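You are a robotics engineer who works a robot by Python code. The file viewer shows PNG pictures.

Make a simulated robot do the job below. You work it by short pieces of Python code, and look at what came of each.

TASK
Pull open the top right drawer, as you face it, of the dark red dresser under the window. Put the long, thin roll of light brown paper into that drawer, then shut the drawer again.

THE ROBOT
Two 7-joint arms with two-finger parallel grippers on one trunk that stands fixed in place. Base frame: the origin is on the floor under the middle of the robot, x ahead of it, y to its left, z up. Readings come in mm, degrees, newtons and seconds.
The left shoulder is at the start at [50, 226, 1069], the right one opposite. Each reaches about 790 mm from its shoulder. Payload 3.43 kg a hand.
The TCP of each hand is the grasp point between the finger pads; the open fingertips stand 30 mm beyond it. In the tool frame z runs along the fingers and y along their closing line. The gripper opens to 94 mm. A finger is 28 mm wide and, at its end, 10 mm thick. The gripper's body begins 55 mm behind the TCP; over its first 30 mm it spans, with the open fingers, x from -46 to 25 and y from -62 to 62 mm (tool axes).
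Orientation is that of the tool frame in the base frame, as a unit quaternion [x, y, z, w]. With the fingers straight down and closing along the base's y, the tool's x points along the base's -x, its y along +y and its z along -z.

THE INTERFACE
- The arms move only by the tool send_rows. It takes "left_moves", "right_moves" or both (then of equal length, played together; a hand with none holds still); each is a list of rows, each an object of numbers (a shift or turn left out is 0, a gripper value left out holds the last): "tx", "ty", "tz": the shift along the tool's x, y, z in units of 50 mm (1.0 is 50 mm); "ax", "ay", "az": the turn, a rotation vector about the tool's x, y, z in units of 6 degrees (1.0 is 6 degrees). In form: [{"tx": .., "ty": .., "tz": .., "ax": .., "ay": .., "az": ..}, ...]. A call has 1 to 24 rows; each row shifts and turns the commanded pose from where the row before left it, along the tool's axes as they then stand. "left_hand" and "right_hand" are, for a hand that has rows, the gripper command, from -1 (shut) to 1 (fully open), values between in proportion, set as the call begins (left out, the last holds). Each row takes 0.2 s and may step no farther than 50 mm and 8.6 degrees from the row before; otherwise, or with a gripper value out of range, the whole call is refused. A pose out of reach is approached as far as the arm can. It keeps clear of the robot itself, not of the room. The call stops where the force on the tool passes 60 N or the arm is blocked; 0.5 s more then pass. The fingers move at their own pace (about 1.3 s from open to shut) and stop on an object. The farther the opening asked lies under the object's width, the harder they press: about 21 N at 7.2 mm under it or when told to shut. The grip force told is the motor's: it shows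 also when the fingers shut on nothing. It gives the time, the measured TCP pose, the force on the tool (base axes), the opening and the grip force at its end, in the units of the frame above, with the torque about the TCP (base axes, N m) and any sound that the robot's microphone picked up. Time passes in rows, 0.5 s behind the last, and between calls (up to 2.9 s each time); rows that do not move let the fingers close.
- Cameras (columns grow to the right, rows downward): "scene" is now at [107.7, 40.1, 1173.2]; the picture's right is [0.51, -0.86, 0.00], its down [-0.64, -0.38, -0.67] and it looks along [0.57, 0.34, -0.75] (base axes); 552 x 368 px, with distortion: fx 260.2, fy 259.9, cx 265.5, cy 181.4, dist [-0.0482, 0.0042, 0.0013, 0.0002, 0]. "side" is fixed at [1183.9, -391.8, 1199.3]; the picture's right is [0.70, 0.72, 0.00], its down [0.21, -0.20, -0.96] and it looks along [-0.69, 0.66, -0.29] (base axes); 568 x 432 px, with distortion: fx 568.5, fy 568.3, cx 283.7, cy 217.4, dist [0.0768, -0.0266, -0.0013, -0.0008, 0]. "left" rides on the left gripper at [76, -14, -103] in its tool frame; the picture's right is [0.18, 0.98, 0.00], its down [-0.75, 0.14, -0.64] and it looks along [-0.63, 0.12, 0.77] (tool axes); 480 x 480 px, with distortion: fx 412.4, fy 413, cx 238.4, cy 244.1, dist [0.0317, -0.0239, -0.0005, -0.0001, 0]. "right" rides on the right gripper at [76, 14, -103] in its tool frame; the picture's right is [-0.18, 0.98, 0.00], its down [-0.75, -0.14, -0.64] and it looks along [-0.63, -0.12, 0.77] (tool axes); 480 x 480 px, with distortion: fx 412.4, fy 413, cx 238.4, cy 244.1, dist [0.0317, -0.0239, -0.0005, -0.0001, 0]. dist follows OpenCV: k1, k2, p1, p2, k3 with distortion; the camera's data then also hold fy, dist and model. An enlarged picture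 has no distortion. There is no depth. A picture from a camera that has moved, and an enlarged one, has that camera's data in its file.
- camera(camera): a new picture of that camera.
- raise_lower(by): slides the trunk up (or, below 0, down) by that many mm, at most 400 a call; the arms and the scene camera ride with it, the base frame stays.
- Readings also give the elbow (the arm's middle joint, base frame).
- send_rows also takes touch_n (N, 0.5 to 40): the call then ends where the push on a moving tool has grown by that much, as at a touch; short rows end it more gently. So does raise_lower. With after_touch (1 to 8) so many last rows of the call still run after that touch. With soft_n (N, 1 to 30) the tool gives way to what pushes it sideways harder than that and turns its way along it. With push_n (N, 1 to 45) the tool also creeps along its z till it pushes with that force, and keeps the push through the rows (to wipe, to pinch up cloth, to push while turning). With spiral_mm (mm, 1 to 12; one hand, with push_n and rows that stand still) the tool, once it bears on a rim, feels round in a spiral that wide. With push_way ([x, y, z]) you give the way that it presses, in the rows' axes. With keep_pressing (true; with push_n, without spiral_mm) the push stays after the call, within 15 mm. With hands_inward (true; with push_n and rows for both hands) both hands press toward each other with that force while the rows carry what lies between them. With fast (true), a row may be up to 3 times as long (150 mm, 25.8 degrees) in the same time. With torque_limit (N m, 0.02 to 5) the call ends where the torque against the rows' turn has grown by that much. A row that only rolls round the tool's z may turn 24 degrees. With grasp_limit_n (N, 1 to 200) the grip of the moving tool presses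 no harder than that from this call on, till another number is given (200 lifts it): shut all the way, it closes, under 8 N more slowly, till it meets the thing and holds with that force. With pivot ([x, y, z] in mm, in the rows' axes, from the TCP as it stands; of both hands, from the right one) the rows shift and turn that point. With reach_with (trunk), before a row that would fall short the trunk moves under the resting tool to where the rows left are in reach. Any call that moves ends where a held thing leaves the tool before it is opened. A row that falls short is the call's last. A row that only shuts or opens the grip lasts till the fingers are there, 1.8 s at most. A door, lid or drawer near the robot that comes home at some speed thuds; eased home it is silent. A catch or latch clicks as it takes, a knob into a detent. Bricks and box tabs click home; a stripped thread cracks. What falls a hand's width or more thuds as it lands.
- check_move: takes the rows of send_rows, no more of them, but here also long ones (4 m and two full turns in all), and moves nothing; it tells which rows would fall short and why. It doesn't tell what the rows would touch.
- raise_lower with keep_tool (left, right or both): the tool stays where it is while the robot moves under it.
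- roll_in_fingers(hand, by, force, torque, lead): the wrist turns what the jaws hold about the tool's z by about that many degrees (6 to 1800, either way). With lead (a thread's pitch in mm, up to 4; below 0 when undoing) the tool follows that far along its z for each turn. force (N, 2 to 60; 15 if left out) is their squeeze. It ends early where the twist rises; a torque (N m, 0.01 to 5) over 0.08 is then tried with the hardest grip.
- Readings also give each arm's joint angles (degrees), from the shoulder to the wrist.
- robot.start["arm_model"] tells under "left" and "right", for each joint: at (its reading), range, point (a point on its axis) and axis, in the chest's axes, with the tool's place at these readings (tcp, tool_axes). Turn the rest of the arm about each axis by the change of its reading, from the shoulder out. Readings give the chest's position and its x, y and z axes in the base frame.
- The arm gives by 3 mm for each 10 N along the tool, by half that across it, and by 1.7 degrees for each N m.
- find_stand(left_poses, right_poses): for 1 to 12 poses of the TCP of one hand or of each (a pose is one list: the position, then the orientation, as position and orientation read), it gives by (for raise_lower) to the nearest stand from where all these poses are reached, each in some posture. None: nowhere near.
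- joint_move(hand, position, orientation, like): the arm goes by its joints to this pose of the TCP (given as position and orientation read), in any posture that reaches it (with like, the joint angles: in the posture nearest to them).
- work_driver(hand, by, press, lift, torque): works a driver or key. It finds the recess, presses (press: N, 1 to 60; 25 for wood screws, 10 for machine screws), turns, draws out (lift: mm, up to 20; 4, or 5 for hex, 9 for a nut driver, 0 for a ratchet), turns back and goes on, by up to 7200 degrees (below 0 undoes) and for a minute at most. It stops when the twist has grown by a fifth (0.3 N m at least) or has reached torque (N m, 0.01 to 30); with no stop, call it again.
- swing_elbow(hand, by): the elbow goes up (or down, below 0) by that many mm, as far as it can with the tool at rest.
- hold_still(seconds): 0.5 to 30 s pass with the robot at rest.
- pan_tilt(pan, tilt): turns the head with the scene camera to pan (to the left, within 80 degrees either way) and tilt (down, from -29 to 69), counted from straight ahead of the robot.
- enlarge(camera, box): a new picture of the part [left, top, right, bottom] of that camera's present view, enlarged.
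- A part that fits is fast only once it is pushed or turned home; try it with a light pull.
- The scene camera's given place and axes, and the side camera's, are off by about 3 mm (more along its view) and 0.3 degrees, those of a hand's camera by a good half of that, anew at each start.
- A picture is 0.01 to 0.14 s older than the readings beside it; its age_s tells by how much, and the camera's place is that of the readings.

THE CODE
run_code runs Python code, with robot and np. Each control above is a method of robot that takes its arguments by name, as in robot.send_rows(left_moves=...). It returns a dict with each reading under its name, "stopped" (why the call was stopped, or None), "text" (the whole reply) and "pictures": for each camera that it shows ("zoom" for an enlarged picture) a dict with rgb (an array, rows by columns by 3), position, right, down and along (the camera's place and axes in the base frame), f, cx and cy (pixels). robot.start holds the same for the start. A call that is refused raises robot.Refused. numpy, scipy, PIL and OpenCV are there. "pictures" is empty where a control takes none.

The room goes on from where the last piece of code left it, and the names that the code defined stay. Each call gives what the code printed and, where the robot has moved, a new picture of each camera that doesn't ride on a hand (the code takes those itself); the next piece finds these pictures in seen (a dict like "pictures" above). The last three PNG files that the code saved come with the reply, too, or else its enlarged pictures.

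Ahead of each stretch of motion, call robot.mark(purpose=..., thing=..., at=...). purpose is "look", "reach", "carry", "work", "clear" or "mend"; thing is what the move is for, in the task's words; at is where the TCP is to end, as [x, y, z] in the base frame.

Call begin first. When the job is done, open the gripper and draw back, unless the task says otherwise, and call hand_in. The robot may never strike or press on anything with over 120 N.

Request:
begin()

```text
The code runs in /workdir/runs/start0.
t: 0.0
left_position: [344.0, 439.0, 1124.1]
left_orientation: [-0.001, 1.0, -0.001, 0.001]
left_contact_force: [-0.6, -0.2, 0.1]
left_moment: [-0.01, 0.0, -0.06]
left_gripper_width: 94.2
left_gripper_force: 0.1
left_joint angles: [1.9, 121.6, 16.5, 93.8, 123.8, -103.7, 12.3]
left_elbow: [64.2, 481.5, 1232.3]
right_position: [402.6, 71.9, 1033.7]
right_orientation: [0.0, 1.0, 0.0, 0.0]
right_contact_force: [0.9, -0.9, 0.4]
right_moment: [-0.01, -0.02, 0.02]
right_gripper_width: 94.2
right_gripper_force: 0.1
right_joint angles: [94.3, -3.4, -64.9, 78.8, 89.4, -115.2, 83.0]
right_elbow: [350.2, -189.3, 1100.4]
trunk travel left (down, up): [-96.0, 171.0]
chest position: [-1.0, 0.4, 1068.5]
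chest axes: [[1.0, 0.0, 0.0], [0.0, 1.0, 0.0], [0.0, 0.0, 1.0]]
head pan, tilt: [30.7, 48.2]
at 0 s; pictures: scene, side
```

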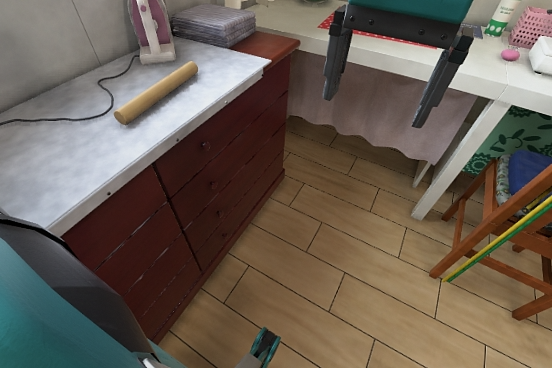

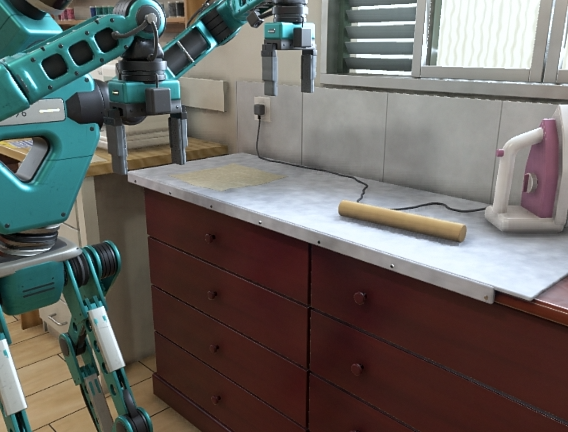

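```python
import numpy as np, cv2
from PIL import Image
s=robot.start
print(s.keys())
for k,v in s['pictures'].items():
    print(k,{a:b for a,b in v.items() if a!='rgb'}, v['rgb'].shape)
print(s['arm_model'])
def save(p,name,scale=1):
    im=Image.fromarray(np.asarray(p['rgb']).astype(np.uint8))
    if scale!=1: im=im.resize((int(im.width*scale),int(im.height*scale)),Image.LANCZOS)
    im.save(name)
save(s['pictures']['scene'],'scene0.png',2)
save(s['pictures']['side'],'side0.png',2)
```

```text
dict_keys(['stopped', 'text', 't', 'left_position', 'left_orientation', 'left_contact_force', 'left_moment', 'left_gripper_width', 'left_gripper_force', 'left_joint angles', 'left_elbow', 'right_position', 'right_orientation', 'right_contact_force', 'right_moment', 'right_gripper_width', 'right_gripper_force', 'right_joint angles', 'right_elbow', 'trunk travel left (down, up)', 'chest position', 'chest axes', 'head pan, tilt', 'pictures', 'arm_model'])
scene {'position': array([ 107.7,   40.1, 1173.2]), 'right': array([ 0.5102, -0.86  ,  0.    ]), 'down': array([-0.6408, -0.3801, -0.667 ]), 'along': array([ 0.5736,  0.3403, -0.7451]), 'f': 260.2, 'cx': 265.5, 'cy': 181.4, 'fy': 259.9, 'dist': array([-0.0482,  0.0042,  0.0013,  0.0002,  0.    ]), 'model': 'radial', 'age_s': 0.021} (368, 552, 3)
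right {'position': array([ 327.3,   87.1, 1138.4]), 'right': array([1.818e-01, 9.834e-01, 3.000e-04]), 'down': array([ 0.7538, -0.1396,  0.6421]), 'along': array([ 0.6314, -0.1165, -0.7666]), 'f': 412.4, 'cx': 238.4, 'cy': 244.1, 'fy': 413.0, 'dist': array([ 0.0317, -0.0239, -0.0005, -0.0001,  0.    ]), 'model': 'radial', 'age_s': 0.023} (480, 480, 3)
left {'position': array([ 267.7,  422.7, 1225.7]), 'right': array([-1.852e-01,  9.827e-01,  7.000e-04]), 'down': array([0.7529, 0.1415, 0.6428]), 'along': array([ 0.6316,  0.1195, -0.766 ]), 'f': 412.4, 'cx': 238.4, 'cy': 244.1, 'fy': 413.0, 'dist': array([ 0.0317, -0.0239, -0.0005, -0.0001,  0.    ]), 'model': 'radial', 'age_s': 0.034} (480, 480, 3)
side {'position': array([1183.9, -391.8, 1199.3]), 'right': array([0.6954, 0.7186, 0.    ]), 'down': array([ 0.2107, -0.2039, -0.9561]), 'along': array([-0.687 ,  0.6649, -0.2932]), 'f': 568.5, 'cx': 283.7, 'cy': 217.4, 'fy': 568.3, 'dist': array([ 0.0768, -0.0266, -0.0013, -0.0008,  0.    ]), 'model': 'radial', 'age_s': 0.025} (432, 568, 3)
{'left': {'at': [1.86, 121.6, 16.54, 93.83, 123.8, -103.71, 12.33], 'range': [[-66.0, 170.0], [-23.0, 147.0], [-147.0, 147.0], [2.0, 144.0], [-164.0, 164.0], [-115.0, 115.0], [-172.0, 172.0]], 'point': [[50.0, 161.2, 0.0], [50.0, 225.6, 0.0], [48.4, 303.2, 47.7], [63.8, 481.4, 164.6], [154.1, 478.8, 197.8], [343.8, 437.7, 245.3], [343.9, 437.7, 190.3]], 'axis': [[0.0, -1.0, 0.0], [0.9995, 0.0, 0.0325], [0.0171, -0.8518, -0.5237], [0.3111, 0.5023, -0.8068], [-0.9492, 0.2058, -0.238], [-0.2117, -0.9773, -0.0005], [-0.001, -0.0003, 1.0]], 'slides': [False, False, False, False, False, False, False], 'tcp': [344.0, 437.8, 55.3], 'tool_axes': [[-1.0, -0.0018, -0.001], [-0.0018, 1.0, 0.0003], [0.001, 0.0003, -1.0]]}, 'right': {'at': [94.25, -3.44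, -64.91, 78.76, 89.44, -115.16, 82.98], 'range': [[-66.0, 170.0], [-23.0, 147.0], [-147.0, 147.0], [2.0, 144.0], [-164.0, 164.0], [-115.0, 115.0], [-172.0, 172.0]], 'point': [[50.0, -161.2, 0.0], [50.0, -225.6, 0.0], [140.7, -220.2, 6.7], [350.7, -189.3, 30.9], [380.9, -107.2, 70.7], [402.9, 72.4, 155.7], [402.9, 72.4, 100.7]], 'axis': [[0.0, -1.0, 0.0], [0.0741, 0.0, -0.9972], [0.9955, 0.0599, 0.074], [-0.0418, -0.4233, 0.905], [0.1101, 0.8984, 0.4252], [0.9926, -0.1215, -0.0003], [-0.0003, 0.0001, -1.0]], 'slides': [False, False, False, False, False, False, False], 'tcp': [402.9, 72.4, -34.3], 'tool_axes': [[-1.0, -0.0008, 0.0003], [-0.0008, 1.0, 0.0001], [-0.0003, 0.0001, -1.0]]}}
at 0 s; pictures: scene0.png, side0.png
```

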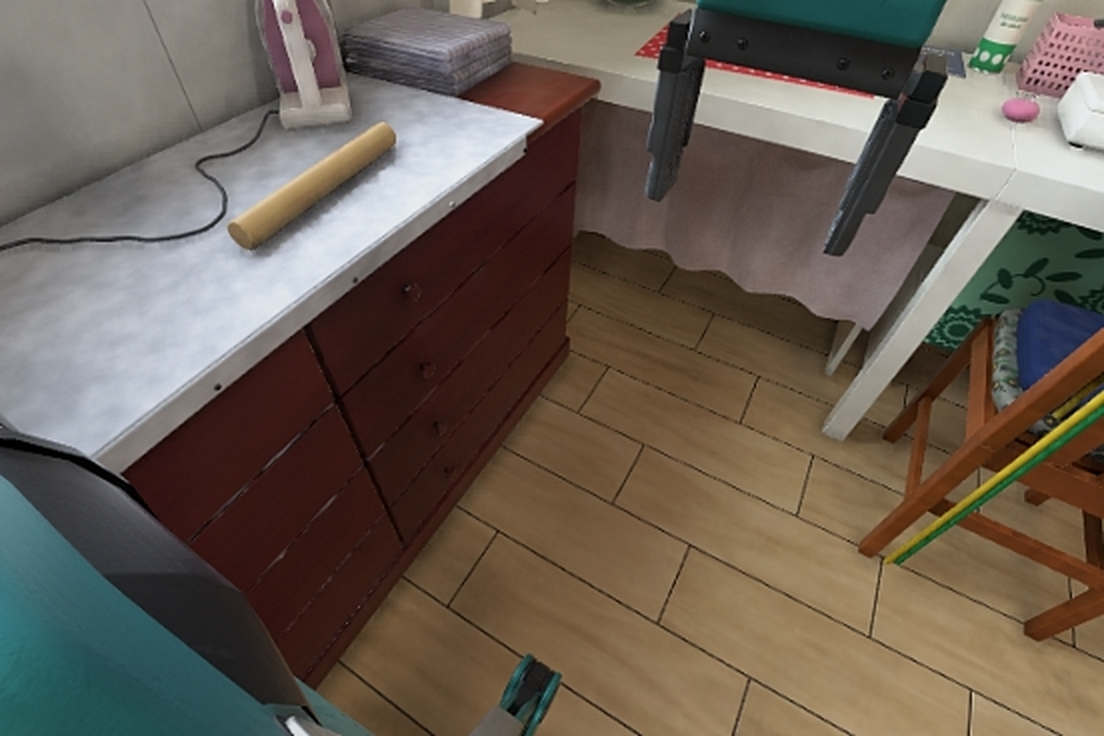

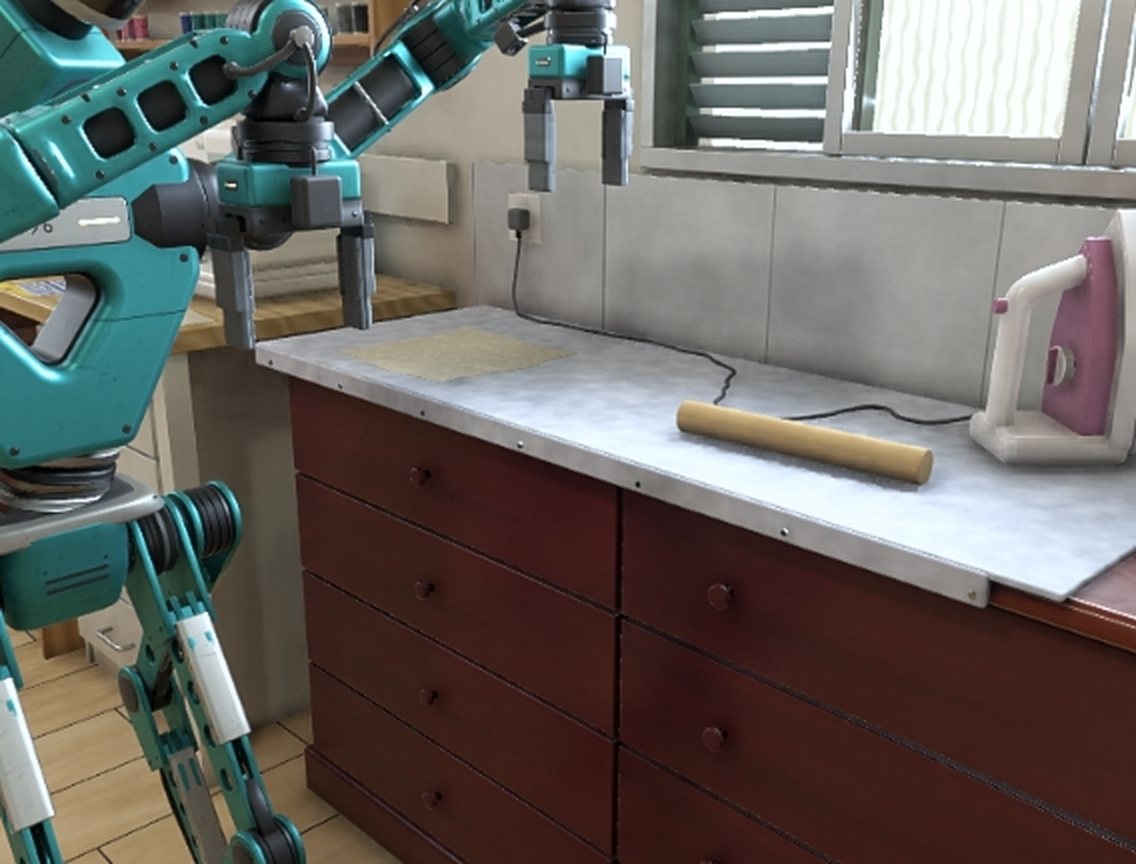

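```python
Z={}
def zoom(cam,box,name,gain=None):
    r=robot.enlarge(camera=cam,box=box)
    p=r['pictures']['zoom']; Z[name]=p
    a=np.asarray(p['rgb']).astype(float)
    if gain: a=255*(a/255)**gain
    Image.fromarray(a.astype(np.uint8)).save(name+'.png')
    print(name,{k:v for k,v in p.items() if k!='rgb'},a.shape)
    return p
zoom('scene',[175,120,235,170],'k_scene',0.6)
zoom('side',[325,270,395,330],'k_side',0.6)
im=np.hstack([s['pictures']['left']['rgb'],s['pictures']['right']['rgb']])
Image.fromarray(im.astype(np.uint8)).save('hands0.png')
```

```text
k_scene {'position': array([ 107.7,   40.1, 1173.2]), 'right': array([ 0.5102, -0.86  ,  0.    ]), 'down': array([-0.6408, -0.3801, -0.667 ]), 'along': array([ 0.5736,  0.3403, -0.7451]), 'f': 1912.1, 'cx': 723.8, 'cy': 456.2, 'age_s': 0.021} (372, 552, 3)
k_side {'position': array([1183.9, -391.8, 1199.3]), 'right': array([0.6954, 0.7186, 0.    ]), 'down': array([ 0.2107, -0.2039, -0.9561]), 'along': array([-0.687 ,  0.6649, -0.2932]), 'f': 4124.9, 'cx': -268.3, 'cy': -381.3, 'age_s': 0.025} (434, 568, 3)
at 0 s; pictures: k_scene.png, k_side.png, hands0.png
```

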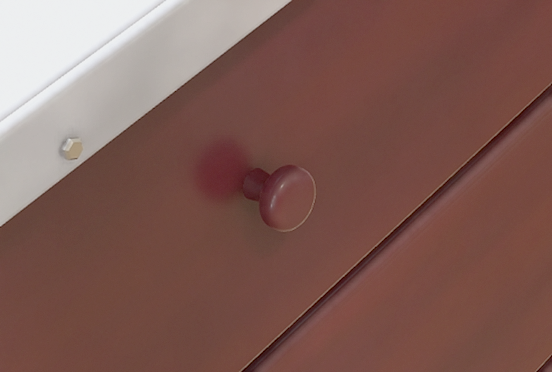

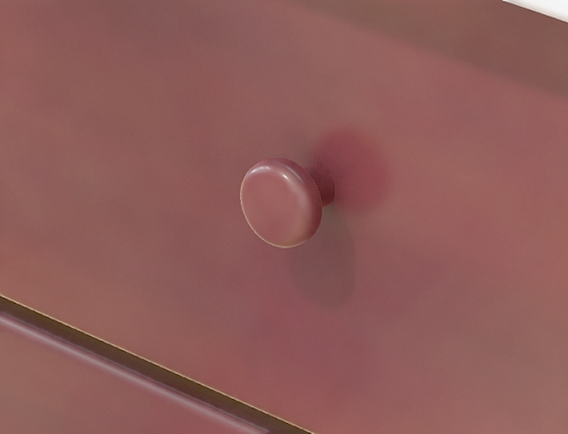

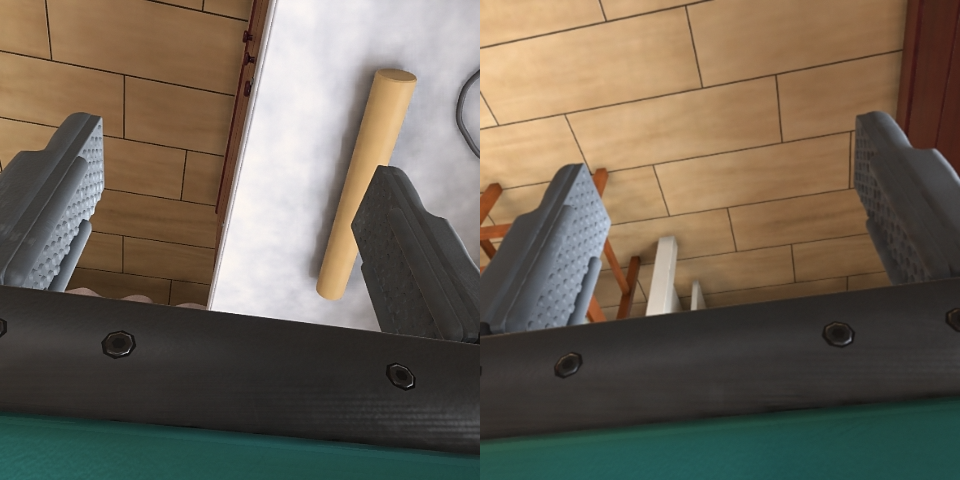

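```python
def ray(p,u,v):
    fx=p['f']; fy=p.get('fy',fx)
    if 'dist' in p and p['dist'] is not None:
        K=np.array([[fx,0,p['cx']],[0,fy,p['cy']],[0,0,1]])
        x,y=cv2.undistortPoints(np.array([[[u,v]]],float),K,np.array(p['dist'],float))[0,0]
    else:
        x,y=(u-p['cx'])/fx,(v-p['cy'])/fy
    d=x*np.array(p['right'])+y*np.array(p['down'])+np.array(p['along'])
    return np.array(p['position'],float),d/np.linalg.norm(d)
def tri(*obs):
    A=np.zeros((3,3));b=np.zeros(3);R=[ray(*o) for o in obs]
    for o,d in R:
        M=np.eye(3)-np.outer(d,d);A+=M;b+=M@o
    X=np.linalg.solve(A,b)
    return X.round(1),[round(float(np.linalg.norm(np.cross(X-o,d))),1) for o,d in R]
def onplane(p,u,v,ax,val):
    o,d=ray(p,u,v); return (o+d*(val-o[ax])/d[ax]).round(1)
def proj(p,X):
    X=np.array(X,float)-np.array(p['position'])
    c=np.array([X@p['right'],X@p['down'],X@p['along']])
    fx=p['f']; fy=p.get('fy',fx)
    K=np.array([[fx,0,p['cx']],[0,fy,p['cy']],[0,0,1]])
    return cv2.projectPoints(c[None],np.zeros(3),np.zeros(3),K,np.array(p.get('dist',np.zeros(5)),float))[0][0,0].round(1)
print(tri((Z['k_scene'],293,202),(Z['k_side'],276,206)))
zoom('scene',[100,45,215,135],'r_scene')
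zoom('side',[330,170,480,270],'r_side')
zoom('left',[200,10,480,320],'r_left')
```

```text
(array([511.8, 475.2, 687.6]), [2.0, 2.0])
r_scene {'position': array([ 107.7,   40.1, 1173.2]), 'right': array([ 0.5102, -0.86  ,  0.    ]), 'down': array([-0.6408, -0.3801, -0.667 ]), 'along': array([ 0.5736,  0.3403, -0.7451]), 'f': 1018.6, 'cx': 710.7, 'cy': 554.7, 'age_s': 0.021} (372, 552, 3)
r_side {'position': array([1183.9, -391.8, 1199.3]), 'right': array([0.6954, 0.7186, 0.    ]), 'down': array([ 0.2107, -0.2039, -0.9561]), 'along': array([-0.687 ,  0.6649, -0.2932]), 'f': 2174.4, 'cx': -177.1, 'cy': 206.9, 'age_s': 0.025} (434, 568, 3)
r_left {'position': array([ 267.7,  422.7, 1225.7]), 'right': array([-1.852e-01,  9.827e-01,  7.000e-04]), 'down': array([0.7529, 0.1415, 0.6428]), 'along': array([ 0.6316,  0.1195, -0.766 ]), 'f': 643.7, 'cx': 100.9, 'cy': 361.7, 'age_s': 0.034} (480, 480, 3)
at 0 s; pictures: r_scene.png, r_side.png, r_left.png
```

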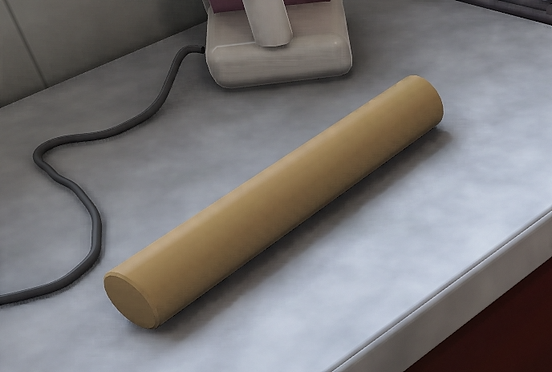

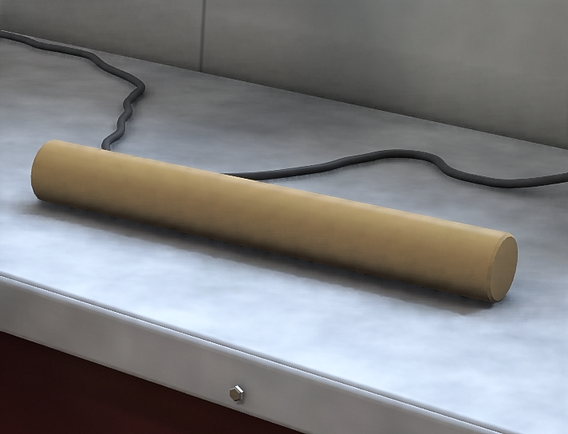

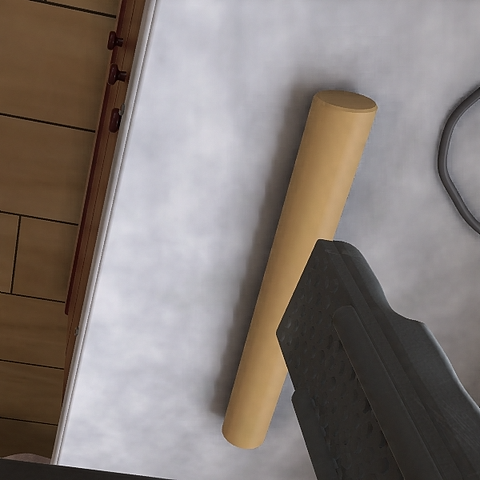

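```python
print('near',tri((Z['r_scene'],130,301),(Z['r_left'],345,100),(Z['r_side'],46,171)))
print('far',tri((Z['r_scene'],424,101),(Z['r_left'],244,433),(Z['r_side'],504,268)))
print('bolt',tri((Z['k_scene'],72,148),(Z['r_side'],236,394)))
S=s['pictures']
print('divider top',tri((S['scene'],153,163.5),(S['side'],310,245)))
print('divider 1',tri((S['scene'],168.5,200.5),(S['side'],309,307)))
print('divider 2',tri((S['scene'],182.5,231),(S['side'],308.5,371)))
print('knob2',tri((S['scene'],214,185),(S['side'],356,369.5)))
print('strip end',tri((S['scene'],262,77),(S['side'],493,303)))
print('cloth corner',tri((S['scene'],271,61),(S['side'],530,300)))
zoom('scene',[225,15,325,115],'e_scene',0.6)
zoom('side',[440,250,568,380],'e_side',0.6)
zoom('side',[270,215,390,330],'d_side',0.6)
```

```text
near (array([366.9, 587.6, 832.4]), [2.5, 2.1, 0.8])
far (array([653.9, 620.8, 830.7]), [5.0, 4.1, 2.1])
bolt (array([499. , 585.8, 704.7]), [24.8, 24.8])
divider top (array([349. , 493.9, 755.1]), [6.7, 6.7])
divider 1 (array([348.7, 497.7, 603.5]), [1.7, 1.7])
divider 2 (array([350.2, 499.5, 434.6]), [0.3, 0.3])
knob2 (array([509.9, 478.9, 519.1]), [0.3, 0.3])
strip end (array([798.6, 464.4, 779.5]), [3.2, 3.2])
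cloth corner (array([857.5, 464.1, 807.7]), [0.7, 0.7])
e_scene {'position': array([ 107.7,   40.1, 1173.2]), 'right': array([ 0.5102, -0.86  ,  0.    ]), 'down': array([-0.6408, -0.3801, -0.667 ]), 'along': array([ 0.5736,  0.3403, -0.7451]), 'f': 930.9, 'cx': 241.1, 'cy': 611.0, 'age_s': 0.021} (372, 552, 3)
e_side {'position': array([1183.9, -391.8, 1199.3]), 'right': array([0.6954, 0.7186, 0.    ]), 'down': array([ 0.2107, -0.2039, -0.9561]), 'along': array([-0.687 ,  0.6649, -0.2932]), 'f': 1914.3, 'cx': -380.5, 'cy': -108.8, 'age_s': 0.025} (434, 568, 3)
d_side {'position': array([1183.9, -391.8, 1199.3]), 'right': array([0.6954, 0.7186, 0.    ]), 'down': array([ 0.2107, -0.2039, -0.9561]), 'along': array([-0.687 ,  0.6649, -0.2932]), 'f': 2149.1, 'cx': 109.3, 'cy': 8.8, 'age_s': 0.025} (434, 568, 3)
at 0 s; pictures: e_scene.png, e_side.png, d_side.png
```

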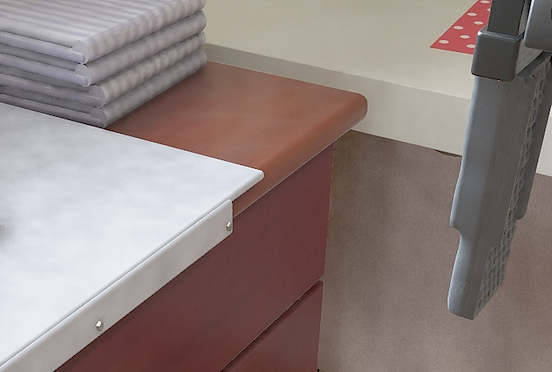

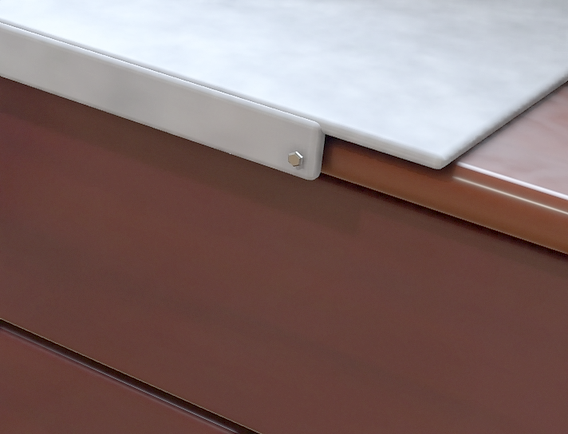

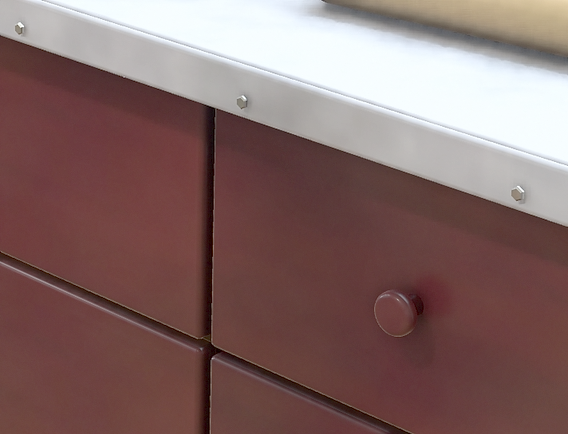

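```python
print('bolt end',tri((Z['e_scene'],229,226),(Z['e_side'],295,159)))
print('bolt A',tri((Z['k_scene'],72,148),(Z['d_side'],242,101)))
print('bolt B',tri((Z['e_scene'],99,326),(Z['d_side'],517,193)))
print('bolt C',tri((S['scene'],109,193.5),(Z['d_side'],20,28)))
print('cloth corner',tri((Z['e_scene'],263,174),(Z['e_side'],442,163)))
for y in (495,498,501):
    print(y,'right edge',onplane(Z['e_scene'],324,277,1,y),onplane(Z['e_scene'],334,143,1,y))
    print(' gap line', onplane(Z['d_side'],213,346,1,y),onplane(Z['d_side'],415,432,1,y),onplane(Z['e_side'],0,319,1,y),onplane(Z['e_side'],255,432,1,y))
    print(' gap scene', onplane(Z['k_scene'],243,370,1,y),onplane(Z['k_scene'],551,85,1,y),onplane(Z['e_scene'],222,370,1,y))
# knob dims
print('knob dia side', 89/4124.9*((np.array([511.8,475.2,687.6])-Z['k_side']['position'])@Z['k_side']['along']))
print('stem base',tri((Z['k_scene'],253,184),(Z['k_side'],321,186)))
print('roll dia', 64/643.7*((np.array([366.9,587.6,832.4])-Z['r_left']['position'])@Z['r_left']['along']), 70/2174.4*((np.array([653.9,620.8,830.7])-Z['r_side']['position'])@Z['r_side']['along']))
zoom('left',[220,15,280,105],'k_left',0.6)
zoom('side',[0,200,280,432],'legs_side',0.7)
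zoom('scene',[120,230,340,368],'legs_scene',0.7)
```

```text
bolt end (array([789.8, 457.8, 790. ]), [1.6, 1.6])
bolt A (array([410.8, 459.4, 791.1]), [2.0, 2.0])
bolt B (array([599.9, 459. , 790.1]), [1.8, 1.8])
bolt C (array([222. , 459.8, 791.7]), [1.7, 1.7])
cloth corner (array([858.9, 463.3, 808.9]), [1.9, 1.9])
495 right edge [1072.9  495.   598.1] [1074.2  495.   754.8]
 gap line [359.8 495.  610.5] [517.1 495.  612. ] [600.2 495.  609.5] [768.1 495.  608.7]
 gap scene [483.7 495.  606.2] [710.7 495.  603.8] [834.4 495.  602.6]
498 right edge [1079.3  498.   594.3] [1080.6  498.   752.1]
 gap line [357.  498.  608.6] [514.9 498.  610. ] [598.2 498.  607.6] [766.7 498.  606.7]
 gap scene [486.2 498.  602.5] [714.6 498.  600. ] [839.2 498.  598.8]
501 right edge [1085.7  501.   590.5] [1086.9  501.   749.3]
 gap line [354.2 501.  606.6] [512.6 501.  608. ] [596.2 501.  605.6] [765.3 501.  604.7]
 gap scene [488.7 501.  598.7] [718.6 501.  596.3] [844.  501.  595.1]
knob dia side 25.63761501127301
stem base (array([512.2, 495.5, 687.5]), [2.0, 2.0])
roll dia 38.142296846357 36.8755924392936
k_left {'position': array([ 267.7,  422.7, 1225.7]), 'right': array([-1.852e-01,  9.827e-01,  7.000e-04]), 'down': array([0.7529, 0.1415, 0.6428]), 'along': array([ 0.6316,  0.1195, -0.766 ]), 'f': 2233.8, 'cx': 177.2, 'cy': 1229.0, 'age_s': 0.034} (480, 480, 3)
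legs_side {'position': array([1183.9, -391.8, 1199.3]), 'right': array([0.6954, 0.7186, 0.    ]), 'down': array([ 0.2107, -0.2039, -0.9561]), 'along': array([-0.687 ,  0.6649, -0.2932]), 'f': 1071.6, 'cx': 530.8, 'cy': 32.7, 'age_s': 0.025} (434, 568, 3)
legs_scene {'position': array([ 107.7,   40.1, 1173.2]), 'right': array([ 0.5102, -0.86  ,  0.    ]), 'down': array([-0.6408, -0.3801, -0.667 ]), 'along': array([ 0.5736,  0.3403, -0.7451]), 'f': 630.8, 'cx': 366.6, 'cy': -108.0, 'age_s': 0.021} (372, 552, 3)
at 0 s; pictures: k_left.png, legs_side.png, legs_scene.png
```

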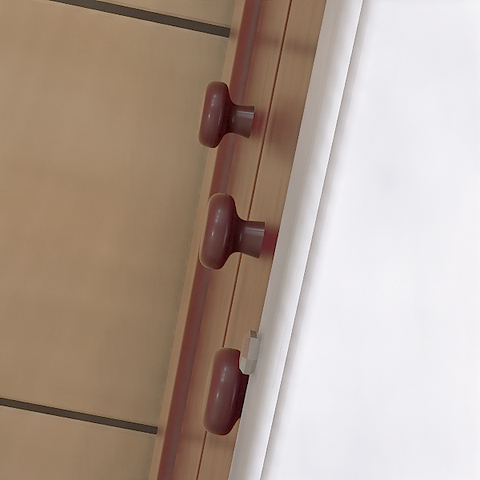

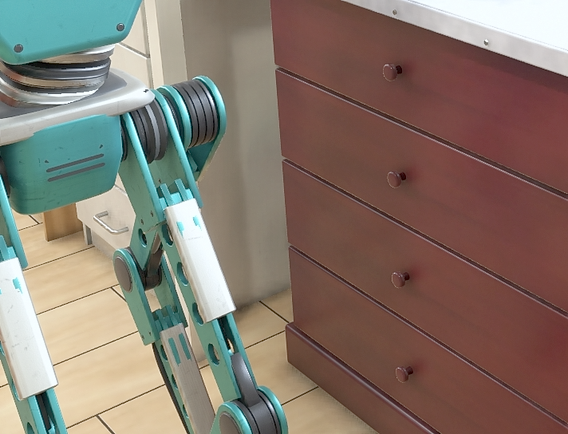

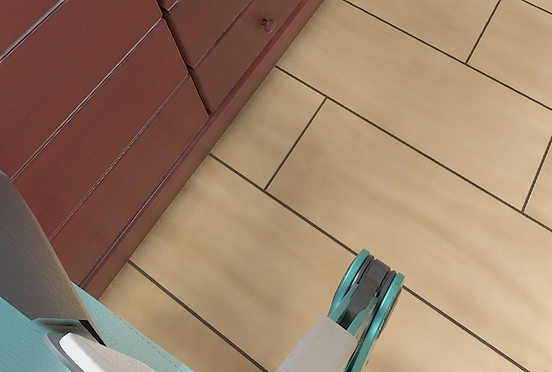

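```python
from scipy.spatial.transform import Rotation as Rot, Slerp
def frame(z,y):
    z=np.array(z,float);z/=np.linalg.norm(z);y=np.array(y,float);y-=z*(y@z);y/=np.linalg.norm(y)
    return Rot.from_matrix(np.c_[np.cross(y,z),y,z])
def rows_from(p0,R0,poses):
    rows=[];p=np.array(p0,float);R=R0
    for q,Q in poses:
        t=R.inv().apply(np.array(q,float)-p)/50; a=np.degrees((R.inv()*Q).as_rotvec())/6
        rows.append(dict(tx=float(t[0]),ty=float(t[1]),tz=float(t[2]),ax=float(a[0]),ay=float(a[1]),az=float(a[2])))
        p=np.array(q,float);R=Q
    return rows
def cur(r): return np.array(r['left_position'],float),Rot.from_quat(r['left_orientation'])
last=s
p0,R0=cur(s)
d=np.radians
def RB(yaw,pitch=0): 
    z=[np.sin(d(yaw))*np.cos(d(pitch)),np.cos(d(yaw))*np.cos(d(pitch)),-np.sin(d(pitch))]
    return frame(z,[0,0,1])
def RA(pitch,sgn,yaw=0):
    z=[np.sin(d(yaw))*np.cos(d(pitch)),np.cos(d(yaw))*np.cos(d(pitch)),-np.sin(d(pitch))]
    return frame(z,[sgn,0,0])
for name,R in [('B0',RB(0)),('B15',RB(15)),('B25',RB(25)),('A15+',RA(15,1)),('A15-',RA(15,-1)),('A25+',RA(25,1)),('A25-',RA(25,-1))]:
    poses=[([500,400,700],R),([510,464,688],R),([510,340,688],R),([510,260,688],R),([510,214,688],R)]
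    r=robot.check_move(left_moves=rows_from(p0,R0,poses))
    print(name,R.as_matrix()[:,0].round(2),r['text'],'\n')
print(r.keys())
print('wall',onplane(S['side'],384,181,2,810),onplane(S['scene'],100,66,2,810))
```

```text
B0 [-1.  0.  0.] left hand would fall short: row 1, 2, 3, 4, 5 (row 1: joint 1, 2 at its end (1 is at the shoulder); short by 155.0 mm and 31.0 degrees; no clear posture reaches the last pose from here; it does with the tool turned by [0.0, 0.0, -30.0] degrees about the base axes; with reach_with the robot looks for a place from which the rows are in reach) 

B15 [-0.97  0.26  0.  ] left hand would fall short: row 1, 2, 3, 4, 5 (row 1: joint 1, 2 at its end (1 is at the shoulder); short by 144.0 mm and 29.0 degrees; another posture of the arm reaches the last pose; with reach_with the robot looks for a place from which the rows are in reach) 

B25 [-0.91  0.42  0.  ] left hand would fall short: row 1, 2, 3, 4, 5 (row 1: joint 1, 2 at its end (1 is at the shoulder); short by 136.0 mm and 27.0 degrees; another posture of the arm reaches the last pose; with reach_with the robot looks for a place from which the rows are in reach) 

A15+ [0.   0.26 0.97] left hand would fall short: row 1, 2, 3, 4, 5 (row 1: joint 1, 2 at its end (1 is at the shoulder); short by 161.0 mm and 40.0 degrees; another posture of the arm reaches the last pose; with reach_with the robot looks for a place from which the rows are in reach) 

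A15- [ 0.   -0.26 -0.97] left hand would fall short: row 1, 2, 3, 4, 5 (row 1: joint 1, 2 at its end (1 is at the shoulder); short by 125.0 mm and 31.0 degrees; another posture of the arm reaches the last pose; with reach_with the robot looks for a place from which the rows are in reach) 

A25+ [0.   0.42 0.91] left hand would fall short: row 1, 2, 3, 4, 5 (row 1: joint 1, 2 at its end (1 is at the shoulder); short by 143.0 mm and 34.0 degrees; another posture of the arm reaches the last pose; with reach_with the robot looks for a place from which the rows are in reach) 

A25- [ 0.   -0.42 -0.91] left hand would fall short: row 1, 2, 3, 4, 5 (row 1: joint 1, 2 at its end (1 is at the shoulder); short by 112.0 mm and 26.0 degrees; another posture of the arm reaches the last pose; with reach_with the robot looks for a place from which the rows are in reach) 

dict_keys(['stopped', 'text', 'left hand would fall short', 'pictures'])
wall [214.6 957.1 810. ] [548.5 932.9 810. ]
at 0 s; pictures: scene, side
```

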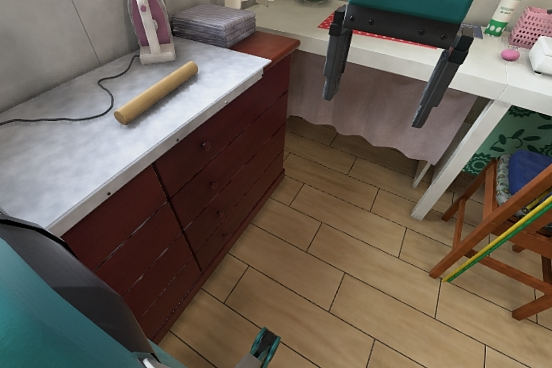

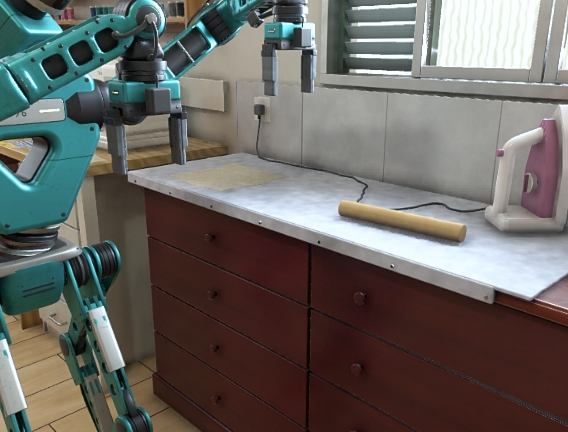

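```python
from scipy.optimize import least_squares
M=s['arm_model']['left']
AT=np.array(M['at']);RNG=np.array(M['range']);PT=np.array(M['point']);AX=np.array(M['axis']);AX/=np.linalg.norm(AX,axis=1)[:,None]
TA=np.array(M['tool_axes']).T
def fk(q,chest=(-1,0.4,1068.5)):
    R=np.eye(3);t=np.zeros(3);pts=[]
    for i in range(7):
        pts.append(R@PT[i]+t)
        Ri=Rot.from_rotvec(AX[i]*np.radians(q[i]-AT[i])).as_matrix()
        t=t+R@(PT[i]-Ri@PT[i]);R=R@Ri
    c=np.array(chest)
    return R@np.array(M['tcp'])+t+c,Rot.from_matrix(R@TA),np.array(pts)+c
def ik(p,R,q0,dz=0,w=0.02):
    ch=(-1,0.4,1068.5+dz)
    def f(q):
        a,B,_=fk(q,ch)
        return np.r_[a-p,np.degrees((R.inv()*B).as_rotvec())*4,w*(q-q0)]
    r=least_squares(f,np.clip(q0,RNG[:,0]+.1,RNG[:,1]-.1),bounds=(RNG[:,0],RNG[:,1]),max_nfev=60)
    return r.x,np.linalg.norm(r.fun[:6]),fk(r.x,ch)[2]
print(fk(np.zeros(7))[2].round(), fk(np.zeros(7))[1].as_matrix().round(2))
rng=np.random.default_rng(0)
def sols(p,R,dz=0,n=14):
    out=[]
    for i in range(n):
        q0=rng.uniform(RNG[:,0],RNG[:,1]);q0[1]=rng.uniform(-20,80);q0[3]=50
        q,e,pts=ik(np.array(p,float),R,q0,dz,0.002)
        if e<1: out.append((np.min(np.minimum(q-RNG[:,0],RNG[:,1]-q)).round(),q.round(),pts[3].round()))
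    out.sort(key=lambda t:-t[0]);return out
np.set_printoptions(suppress=True,linewidth=160)
for dz in (0,-80):
  for name,R in [('B20',RB(20)),('B30',RB(30)),('A25+',RA(25,1)),('A35+',RA(35,1))]:
    for y in (464,214):
        o=sols([510,y,688],R,dz,8)
        print(dz,name,y,len(o),*o[:2])
```

```text
[[  49.  162. 1068.]
 [  49.  226. 1068.]
 [  49.  226.  977.]
 [  69.  226.  765.]
 [  49.  226.  671.]
 [  49.  226.  471.]
 [  49.  226.  416.]] [[-1. -0. -0.]
 [-0.  1.  0.]
 [ 0.  0. -1.]]
0 B20 464 6 (np.float64(24.0), array([ 33.,  29., -60.,  53., -37., -91.,  30.]), array([208., 360., 846.])) (np.float64(8.0), array([  41.,   32.,  -77.,   53.,  156.,   94., -144.]), array([227., 369., 867.]))
0 B20 214 3 (np.float64(6.0), array([  40.,   -3.,  -71.,   36.,  -36., -109.,   30.]), array([249., 193., 841.])) (np.float64(5.0), array([  28.,  -18.,   -8.,   36., -102.,  -90.,   23.]), array([201., 132., 822.]))
0 B30 464 7 (np.float64(17.0), array([  21.,   30.,  -41.,   62.,  124.,   78., -155.]), array([161., 365., 821.])) (np.float64(11.0), array([  14.,    1.,   14.,   62.,   74.,   48., -161.]), array([142., 235., 779.]))
0 B30 214 3 (np.float64(10.0), array([  34.,    5.,  -68.,   51.,  134.,  105., -155.]), array([227., 233., 821.])) (np.float64(4.0), array([  61.,   -0., -132.,   51., -155.,  111., -126.]), array([309., 210., 911.]))
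0 A25+ 464 8 (np.float64(19.0), array([ 40.,  27., -47.,  52., -15., -96., -69.]), array([237., 349., 863.])) (np.float64(18.0), array([ 50.,  32., -74.,  52.,   8., -97., -58.]), array([258., 370., 901.]))
0 A25+ 214 7 (np.float64(12.0), array([  69.,   -5., -128.,   37., -116.,  103.,  144.]), array([325., 186., 947.])) (np.float64(8.0), array([  39.,  -15.,  -15.,   37.,  -62., -103.,  -69.]), array([247., 145., 852.]))
0 A35+ 464 7 (np.float64(29.0), array([ 31.,   6.,   7.,  58., -53., -82., -95.]), array([220., 261., 819.])) (np.float64(17.0), array([ 35.,  -6.,  30.,  58., 106.,  71.,  79.]), array([236., 206., 829.]))
0 A35+ 214 6 (np.float64(17.0), array([  74.,    2., -125.,   49.,   67.,  -98.,  -32.]), array([338., 222., 971.])) (np.float64(3.0), array([ 34., -20.,   1.,  49., 110.,  97., 101.]), array([227., 125., 843.]))
-80 B20 464 7 (np.float64(30.0), array([ 16.,   7.,   2.,  74., -84., -66.,  -1.]), array([152., 263., 704.])) (np.float64(20.0), array([ 29.,  36., -48.,  74., -42., -95.,  14.]), array([184., 393., 773.]))
-80 B20 214 5 (np.float64(9.0), array([ 22., -14., -18.,  62., -96., -92.,   3.]), array([174., 147., 723.])) (np.float64(0.0), array([  34.,    3.,  -54.,   62.,  122.,  113., -172.]), array([229., 228., 743.]))
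-80 B30 464 4 (np.float64(45.0), array([ 12.,  23., -14.,  81., -66., -70.,   2.]), array([124., 340., 716.])) (np.float64(33.0), array([ 10.,  10.,   2.,  81., -79., -57.,  -2.]), array([121., 279., 698.]))
-80 B30 214 1 (np.float64(0.0), array([  39.,   13.,  -71.,   73.,  -43., -115.,   12.]), array([242., 277., 759.]))
-80 A25+ 464 8 (np.float64(19.0), array([  84.,   36., -126.,   69.,   49.,  -96.,  -42.]), array([300., 393., 949.])) (np.float64(18.0), array([  81.,   38., -121.,   69., -135.,   97.,  136.]), array([295., 398., 940.]))
-80 A25+ 214 6 (np.float64(5.0), array([ 35., -18.,  -8.,  58., 104., 107.,  92.]), array([228., 128., 763.])) (np.float64(4.0), array([ 34., -19.,  -6.,  58., 102., 106.,  92.]), array([227., 123., 764.]))
-80 A35+ 464 8 (np.float64(25.0), array([ 32.,   5.,   9.,  72., 126.,  90.,  72.]), array([225., 257., 742.])) (np.float64(18.0), array([  75.,   44., -103.,   72.,   41.,  -97.,  -52.]), array([271., 424., 925.]))
-80 A35+ 214 6 (np.float64(4.0), array([  34.,  -19.,   -5.,   65.,  -69., -106.,  -92.]), array([226., 127., 761.])) (np.float64(4.0), array([  34.,  -19.,   -4.,   65.,  -70., -106.,  -92.]), array([225., 124., 762.]))
at 0 s; pictures: none, as the robot has not moved
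```

```python
def hand_pts(p,R,open_=94):
    h=open_/2+12
    L=[[sx*14,sy*h,z] for sx in(-1,1) for sy in(-1,1) for z in(30,0,-30)]
    L+=[[x,y,z] for x in(-46,25) for y in(-65,0,65) for z in(-55,-85,-125)]
    L+=[[76+a,-14+b,-108+c] for a in(-25,25) for b in(-25,25) for c in(-28,25)]
    return p+R.apply(np.array(L,float))
def boxd(P,lo,hi):
    P=np.atleast_2d(P);return np.linalg.norm(np.maximum(np.maximum(np.array(lo)-P,P-np.array(hi)),0),axis=1).min()
def dres(P): return min(boxd(P,[-420,458,778],[1110,950,811]),boxd(P,[-400,497,0],[1080,950,800]))
def arm_pts(pts): return np.array([pts[a]+(pts[b]-pts[a])*t for a,b in((1,3),(3,5),(5,6)) for t in np.linspace(0,1,8)])
RK=RB(28)
zk=RK.apply([0,0,1])
for pre in ([465,395,688],[450,365,700]):
  for seed in ([30,28,-50,58,-45,-85,25],[20,15,-20,60,-60,-70,20],[15,5,0,60,-85,-60,15]):
    q,e,pts=ik(np.array(pre,float),RK,np.array(seed,float))
    print(pre,q.round(),round(e,2),pts[3].round())
    for t in np.linspace(0,1,11):
        p,R,pts=fk(AT+(q-AT)*t)
        print('   ',round(t,1),p.round(),R.apply([0,0,1]).round(2),'hand',round(dres(hand_pts(p,R))),'arm',round(dres(arm_pts(pts))),'elbow',pts[3].round(),'wr',pts[5].round())
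```

```text
[465, 395, 688] [ 20.  31. -53.  74. -50. -96.  24.] 0.0 [152. 367. 819.]
    0.0 [ 343.  438. 1124.] [ 0.  0. -1.] hand 283 arm 342 elbow [  63.  482. 1233.] wr [ 343.  438. 1314.]
    0.1 [ 346.  519. 1068.] [-0.01  0.12 -0.99] hand 220 arm 329 elbow [  61.  505. 1189.] wr [ 348.  496. 1257.]
    0.2 [ 338.  585. 1003.] [-0.08  0.24 -0.97] hand 148 arm 306 elbow [  62.  521. 1141.] wr [ 353.  538. 1187.]
    0.3 [327. 631. 935.] [-0.17  0.37 -0.92] hand 73 arm 248 elbow [  66.  529. 1092.] wr [ 358.  562. 1109.]
    0.4 [317. 658. 870.] [-0.25  0.49 -0.83] hand 0 arm 171 elbow [  73.  528. 1043.] wr [ 365.  565. 1028.]
    0.5 [315. 666. 810.] [-0.3   0.63 -0.72] hand 0 arm 97 elbow [ 83. 519. 995.] wr [372. 547. 947.]
    0.6 [325. 654. 760.] [-0.28  0.76 -0.59] hand 0 arm 29 elbow [ 94. 502. 949.] wr [379. 511. 872.]
    0.7 [349. 623. 721.] [-0.18  0.88 -0.45] hand 0 arm 0 elbow [108. 478. 908.] wr [384. 457. 806.]
    0.8 [385. 570. 695.] [-0.01  0.95 -0.3 ] hand 0 arm 37 elbow [123. 447. 872.] wr [386. 389. 752.]
    0.9 [426. 494. 683.] [ 0.22  0.96 -0.16] hand 0 arm 58 elbow [138. 409. 842.] wr [384. 311. 713.]
    1.0 [465. 395. 688.] [0.47 0.88 0.  ] hand 43 arm 91 elbow [152. 367. 819.] wr [376. 227. 688.]
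[465, 395, 688] [  8.  18. -26.  74. -72. -81.  15.] 0.0 [110. 311. 782.]
    0.0 [ 343.  438. 1124.] [ 0.  0. -1.] hand 283 arm 342 elbow [  63.  482. 1233.] wr [ 343.  438. 1314.]
    0.1 [ 357.  520. 1070.] [ 0.04  0.13 -0.99] hand 221 arm 326 elbow [  63.  508. 1183.] wr [ 348.  495. 1258.]
    0.2 [ 360.  589. 1008.] [ 0.03  0.28 -0.96] hand 151 arm 299 elbow [  65.  524. 1129.] wr [ 354.  536. 1190.]
    0.3 [356. 641. 941.] [-0.02  0.42 -0.91] hand 77 arm 252 elbow [  69.  530. 1074.] wr [ 359.  561. 1113.]
    0.4 [351. 672. 875.] [-0.07  0.56 -0.83] hand 5 arm 175 elbow [  73.  525. 1018.] wr [ 365.  565. 1032.]
    0.5 [349. 681. 814.] [-0.11  0.69 -0.72] hand 0 arm 100 elbow [ 78. 510. 964.] wr [370. 550. 950.]
    0.6 [356. 668. 762.] [-0.1   0.8  -0.59] hand 0 arm 30 elbow [ 85. 486. 914.] wr [375. 516. 874.]
    0.7 [373. 633. 721.] [-0.03  0.89 -0.45] hand 0 arm 0 elbow [ 91. 452. 869.] wr [379. 464. 806.]
    0.8 [400. 576. 693.] [ 0.1   0.95 -0.3 ] hand 0 arm 46 elbow [ 98. 411. 832.] wr [381. 396. 750.]
    0.9 [433. 496. 681.] [ 0.28  0.95 -0.15] hand 0 arm 95 elbow [104. 363. 802.] wr [380. 316. 710.]
    1.0 [465. 395. 688.] [0.47 0.88 0.  ] hand 43 arm 147 elbow [110. 311. 782.] wr [376. 227. 688.]
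[465, 395, 688] [  4.   3.  -4.  74. -92. -66.  13.] 0.0 [ 92. 242. 768.]
    0.0 [ 343.  438. 1124.] [ 0.  0. -1.] hand 283 arm 342 elbow [  63.  482. 1233.] wr [ 343.  438. 1314.]
    0.1 [ 366.  522. 1073.] [ 0.1   0.14 -0.98] hand 223 arm 323 elbow [  64.  510. 1177.] wr [ 347.  495. 1260.]
    0.2 [ 378.  594. 1013.] [ 0.15  0.29 -0.94] hand 156 arm 291 elbow [  67.  526. 1115.] wr [ 351.  538. 1193.]
    0.3 [381. 650. 948.] [ 0.14  0.45 -0.88] hand 84 arm 241 elbow [  69.  529. 1052.] wr [ 355.  564. 1116.]
    0.4 [378. 684. 882.] [ 0.1  0.6 -0.8] hand 13 arm 179 elbow [ 73. 519. 990.] wr [ 360.  570. 1034.]
    0.5 [375. 694. 821.] [ 0.06  0.73 -0.69] hand 0 arm 102 elbow [ 76. 496. 931.] wr [364. 556. 951.]
    0.6 [377. 680. 767.] [ 0.04  0.83 -0.56] hand 0 arm 31 elbow [ 80. 462. 878.] wr [369. 522. 873.]
    0.7 [387. 642. 725.] [ 0.08  0.91 -0.41] hand 0 arm 0 elbow [ 84. 417. 834.] wr [372. 469. 803.]
    0.8 [407. 580. 696.] [ 0.17  0.95 -0.27] hand 0 arm 45 elbow [ 88. 363. 800.] wr [375. 400. 747.]
    0.9 [434. 497. 683.] [ 0.3   0.94 -0.13] hand 0 arm 117 elbow [ 90. 304. 777.] wr [376. 318. 708.]
    1.0 [465. 395. 688.] [0.47 0.88 0.  ] hand 43 arm 203 elbow [ 92. 242. 768.] wr [376. 227. 688.]
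[450, 365, 700] [  19.   30.  -54.   80.  -51. -102.   20.] 0.0 [147. 364. 815.]
    0.0 [ 343.  438. 1124.] [ 0.  0. -1.] hand 283 arm 342 elbow [  63.  482. 1233.] wr [ 343.  438. 1314.]
    0.1 [ 343.  518. 1065.] [-0.03  0.12 -0.99] hand 217 arm 329 elbow [  61.  506. 1188.] wr [ 348.  494. 1254.]
    0.2 [335. 580. 999.] [-0.1   0.25 -0.96] hand 143 arm 305 elbow [  62.  522. 1141.] wr [ 354.  533. 1182.]
    0.3 [323. 624. 931.] [-0.2   0.37 -0.91] hand 67 arm 242 elbow [  66.  529. 1091.] wr [ 360.  552. 1103.]
    0.4 [313. 647. 866.] [-0.28  0.5  -0.82] hand 0 arm 166 elbow [  73.  528. 1041.] wr [ 366.  552. 1022.]
    0.5 [313. 651. 808.] [-0.31  0.64 -0.7 ] hand 0 arm 92 elbow [ 82. 519. 992.] wr [372. 530. 942.]
    0.6 [323. 636. 760.] [-0.28  0.77 -0.57] hand 0 arm 26 elbow [ 93. 501. 946.] wr [377. 490. 869.]
    0.7 [347. 600. 722.] [-0.17  0.88 -0.44] hand 0 arm 0 elbow [106. 476. 905.] wr [380. 433. 805.]
    0.8 [381. 544. 698.] [ 0.01  0.95 -0.3 ] hand 0 arm 45 elbow [119. 444. 868.] wr [379. 362. 755.]
    0.9 [418. 465. 690.] [ 0.24  0.96 -0.16] hand 0 arm 58 elbow [133. 406. 838.] wr [373. 282. 720.]
    1.0 [450. 365. 700.] [0.47 0.88 0.  ] hand 63 arm 94 elbow [147. 364. 815.] wr [361. 197. 700.]
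[450, 365, 700] [  6.  16. -27.  80. -74. -85.  12.] 0.0 [ 96. 302. 777.]
    0.0 [ 343.  438. 1124.] [ 0.  0. -1.] hand 283 arm 342 elbow [  63.  482. 1233.] wr [ 343.  438. 1314.]
    0.1 [ 355.  519. 1066.] [ 0.03  0.14 -0.99] hand 217 arm 326 elbow [  64.  508. 1182.] wr [ 349.  493. 1254.]
    0.2 [ 357.  585. 1001.] [ 0.01  0.28 -0.96] hand 144 arm 298 elbow [  66.  524. 1127.] wr [ 355.  531. 1183.]
    0.3 [353. 632. 932.] [-0.04  0.42 -0.9 ] hand 68 arm 243 elbow [  69.  530. 1071.] wr [ 361.  551. 1104.]
    0.4 [349. 659. 866.] [-0.09  0.56 -0.82] hand 0 arm 166 elbow [  72.  525. 1014.] wr [ 366.  552. 1022.]
    0.5 [348. 664. 805.] [-0.11  0.69 -0.71] hand 0 arm 91 elbow [ 76. 509. 959.] wr [369. 533. 941.]
    0.6 [355. 647. 754.] [-0.09  0.8  -0.59] hand 0 arm 23 elbow [ 81. 483. 908.] wr [372. 494. 866.]
    0.7 [371. 608. 715.] [-0.01  0.89 -0.45] hand 0 arm 0 elbow [ 85. 448. 863.] wr [373. 438. 801.]
    0.8 [396. 547. 692.] [ 0.13  0.94 -0.31] hand 0 arm 55 elbow [ 89. 405. 825.] wr [372. 367. 750.]
    0.9 [424. 465. 685.] [ 0.3   0.94 -0.16] hand 0 arm 102 elbow [ 93. 356. 797.] wr [368. 286. 716.]
    1.0 [450. 365. 700.] [0.47 0.88 0.  ] hand 63 arm 156 elbow [ 96. 302. 777.] wr [361. 197. 700.]
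[450, 365, 700] [  1.   0.  -6.  80. -93. -68.  10.] 0.0 [ 75. 226. 765.]
    0.0 [ 343.  438. 1124.] [ 0.  0. -1.] hand 283 arm 342 elbow [  63.  482. 1233.] wr [ 343.  438. 1314.]
    0.1 [ 365.  520. 1068.] [ 0.09  0.14 -0.99] hand 218 arm 322 elbow [  65.  511. 1175.] wr [ 348.  494. 1255.]
    0.2 [ 377.  589. 1003.] [ 0.12  0.29 -0.95] hand 146 arm 289 elbow [  67.  527. 1112.] wr [ 353.  533. 1184.]
    0.3 [379. 639. 935.] [ 0.12  0.45 -0.89] hand 71 arm 236 elbow [  69.  529. 1047.] wr [ 357.  555. 1104.]
    0.4 [378. 668. 867.] [ 0.09  0.59 -0.8 ] hand 0 arm 165 elbow [ 71. 518. 983.] wr [ 361.  556. 1020.]
    0.5 [375. 673. 805.] [ 0.06  0.72 -0.69] hand 0 arm 88 elbow [ 73. 493. 923.] wr [364. 537. 937.]
    0.6 [378. 654. 753.] [ 0.06  0.82 -0.57] hand 0 arm 19 elbow [ 74. 456. 870.] wr [365. 498. 861.]
    0.7 [387. 612. 714.] [ 0.11  0.9  -0.43] hand 0 arm 0 elbow [ 75. 408. 826.] wr [366. 441. 795.]
    0.8 [403. 548. 691.] [ 0.2   0.94 -0.28] hand 0 arm 61 elbow [ 75. 352. 793.] wr [365. 370. 745.]
    0.9 [426. 464. 685.] [ 0.33  0.93 -0.14] hand 0 arm 141 elbow [ 75. 291. 772.] wr [364. 287. 712.]
    1.0 [450. 365. 700.] [0.47 0.88 0.  ] hand 63 arm 226 elbow [ 75. 226. 765.] wr [361. 197. 700.]
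at 0 s; pictures: none, as the robot has not moved
```

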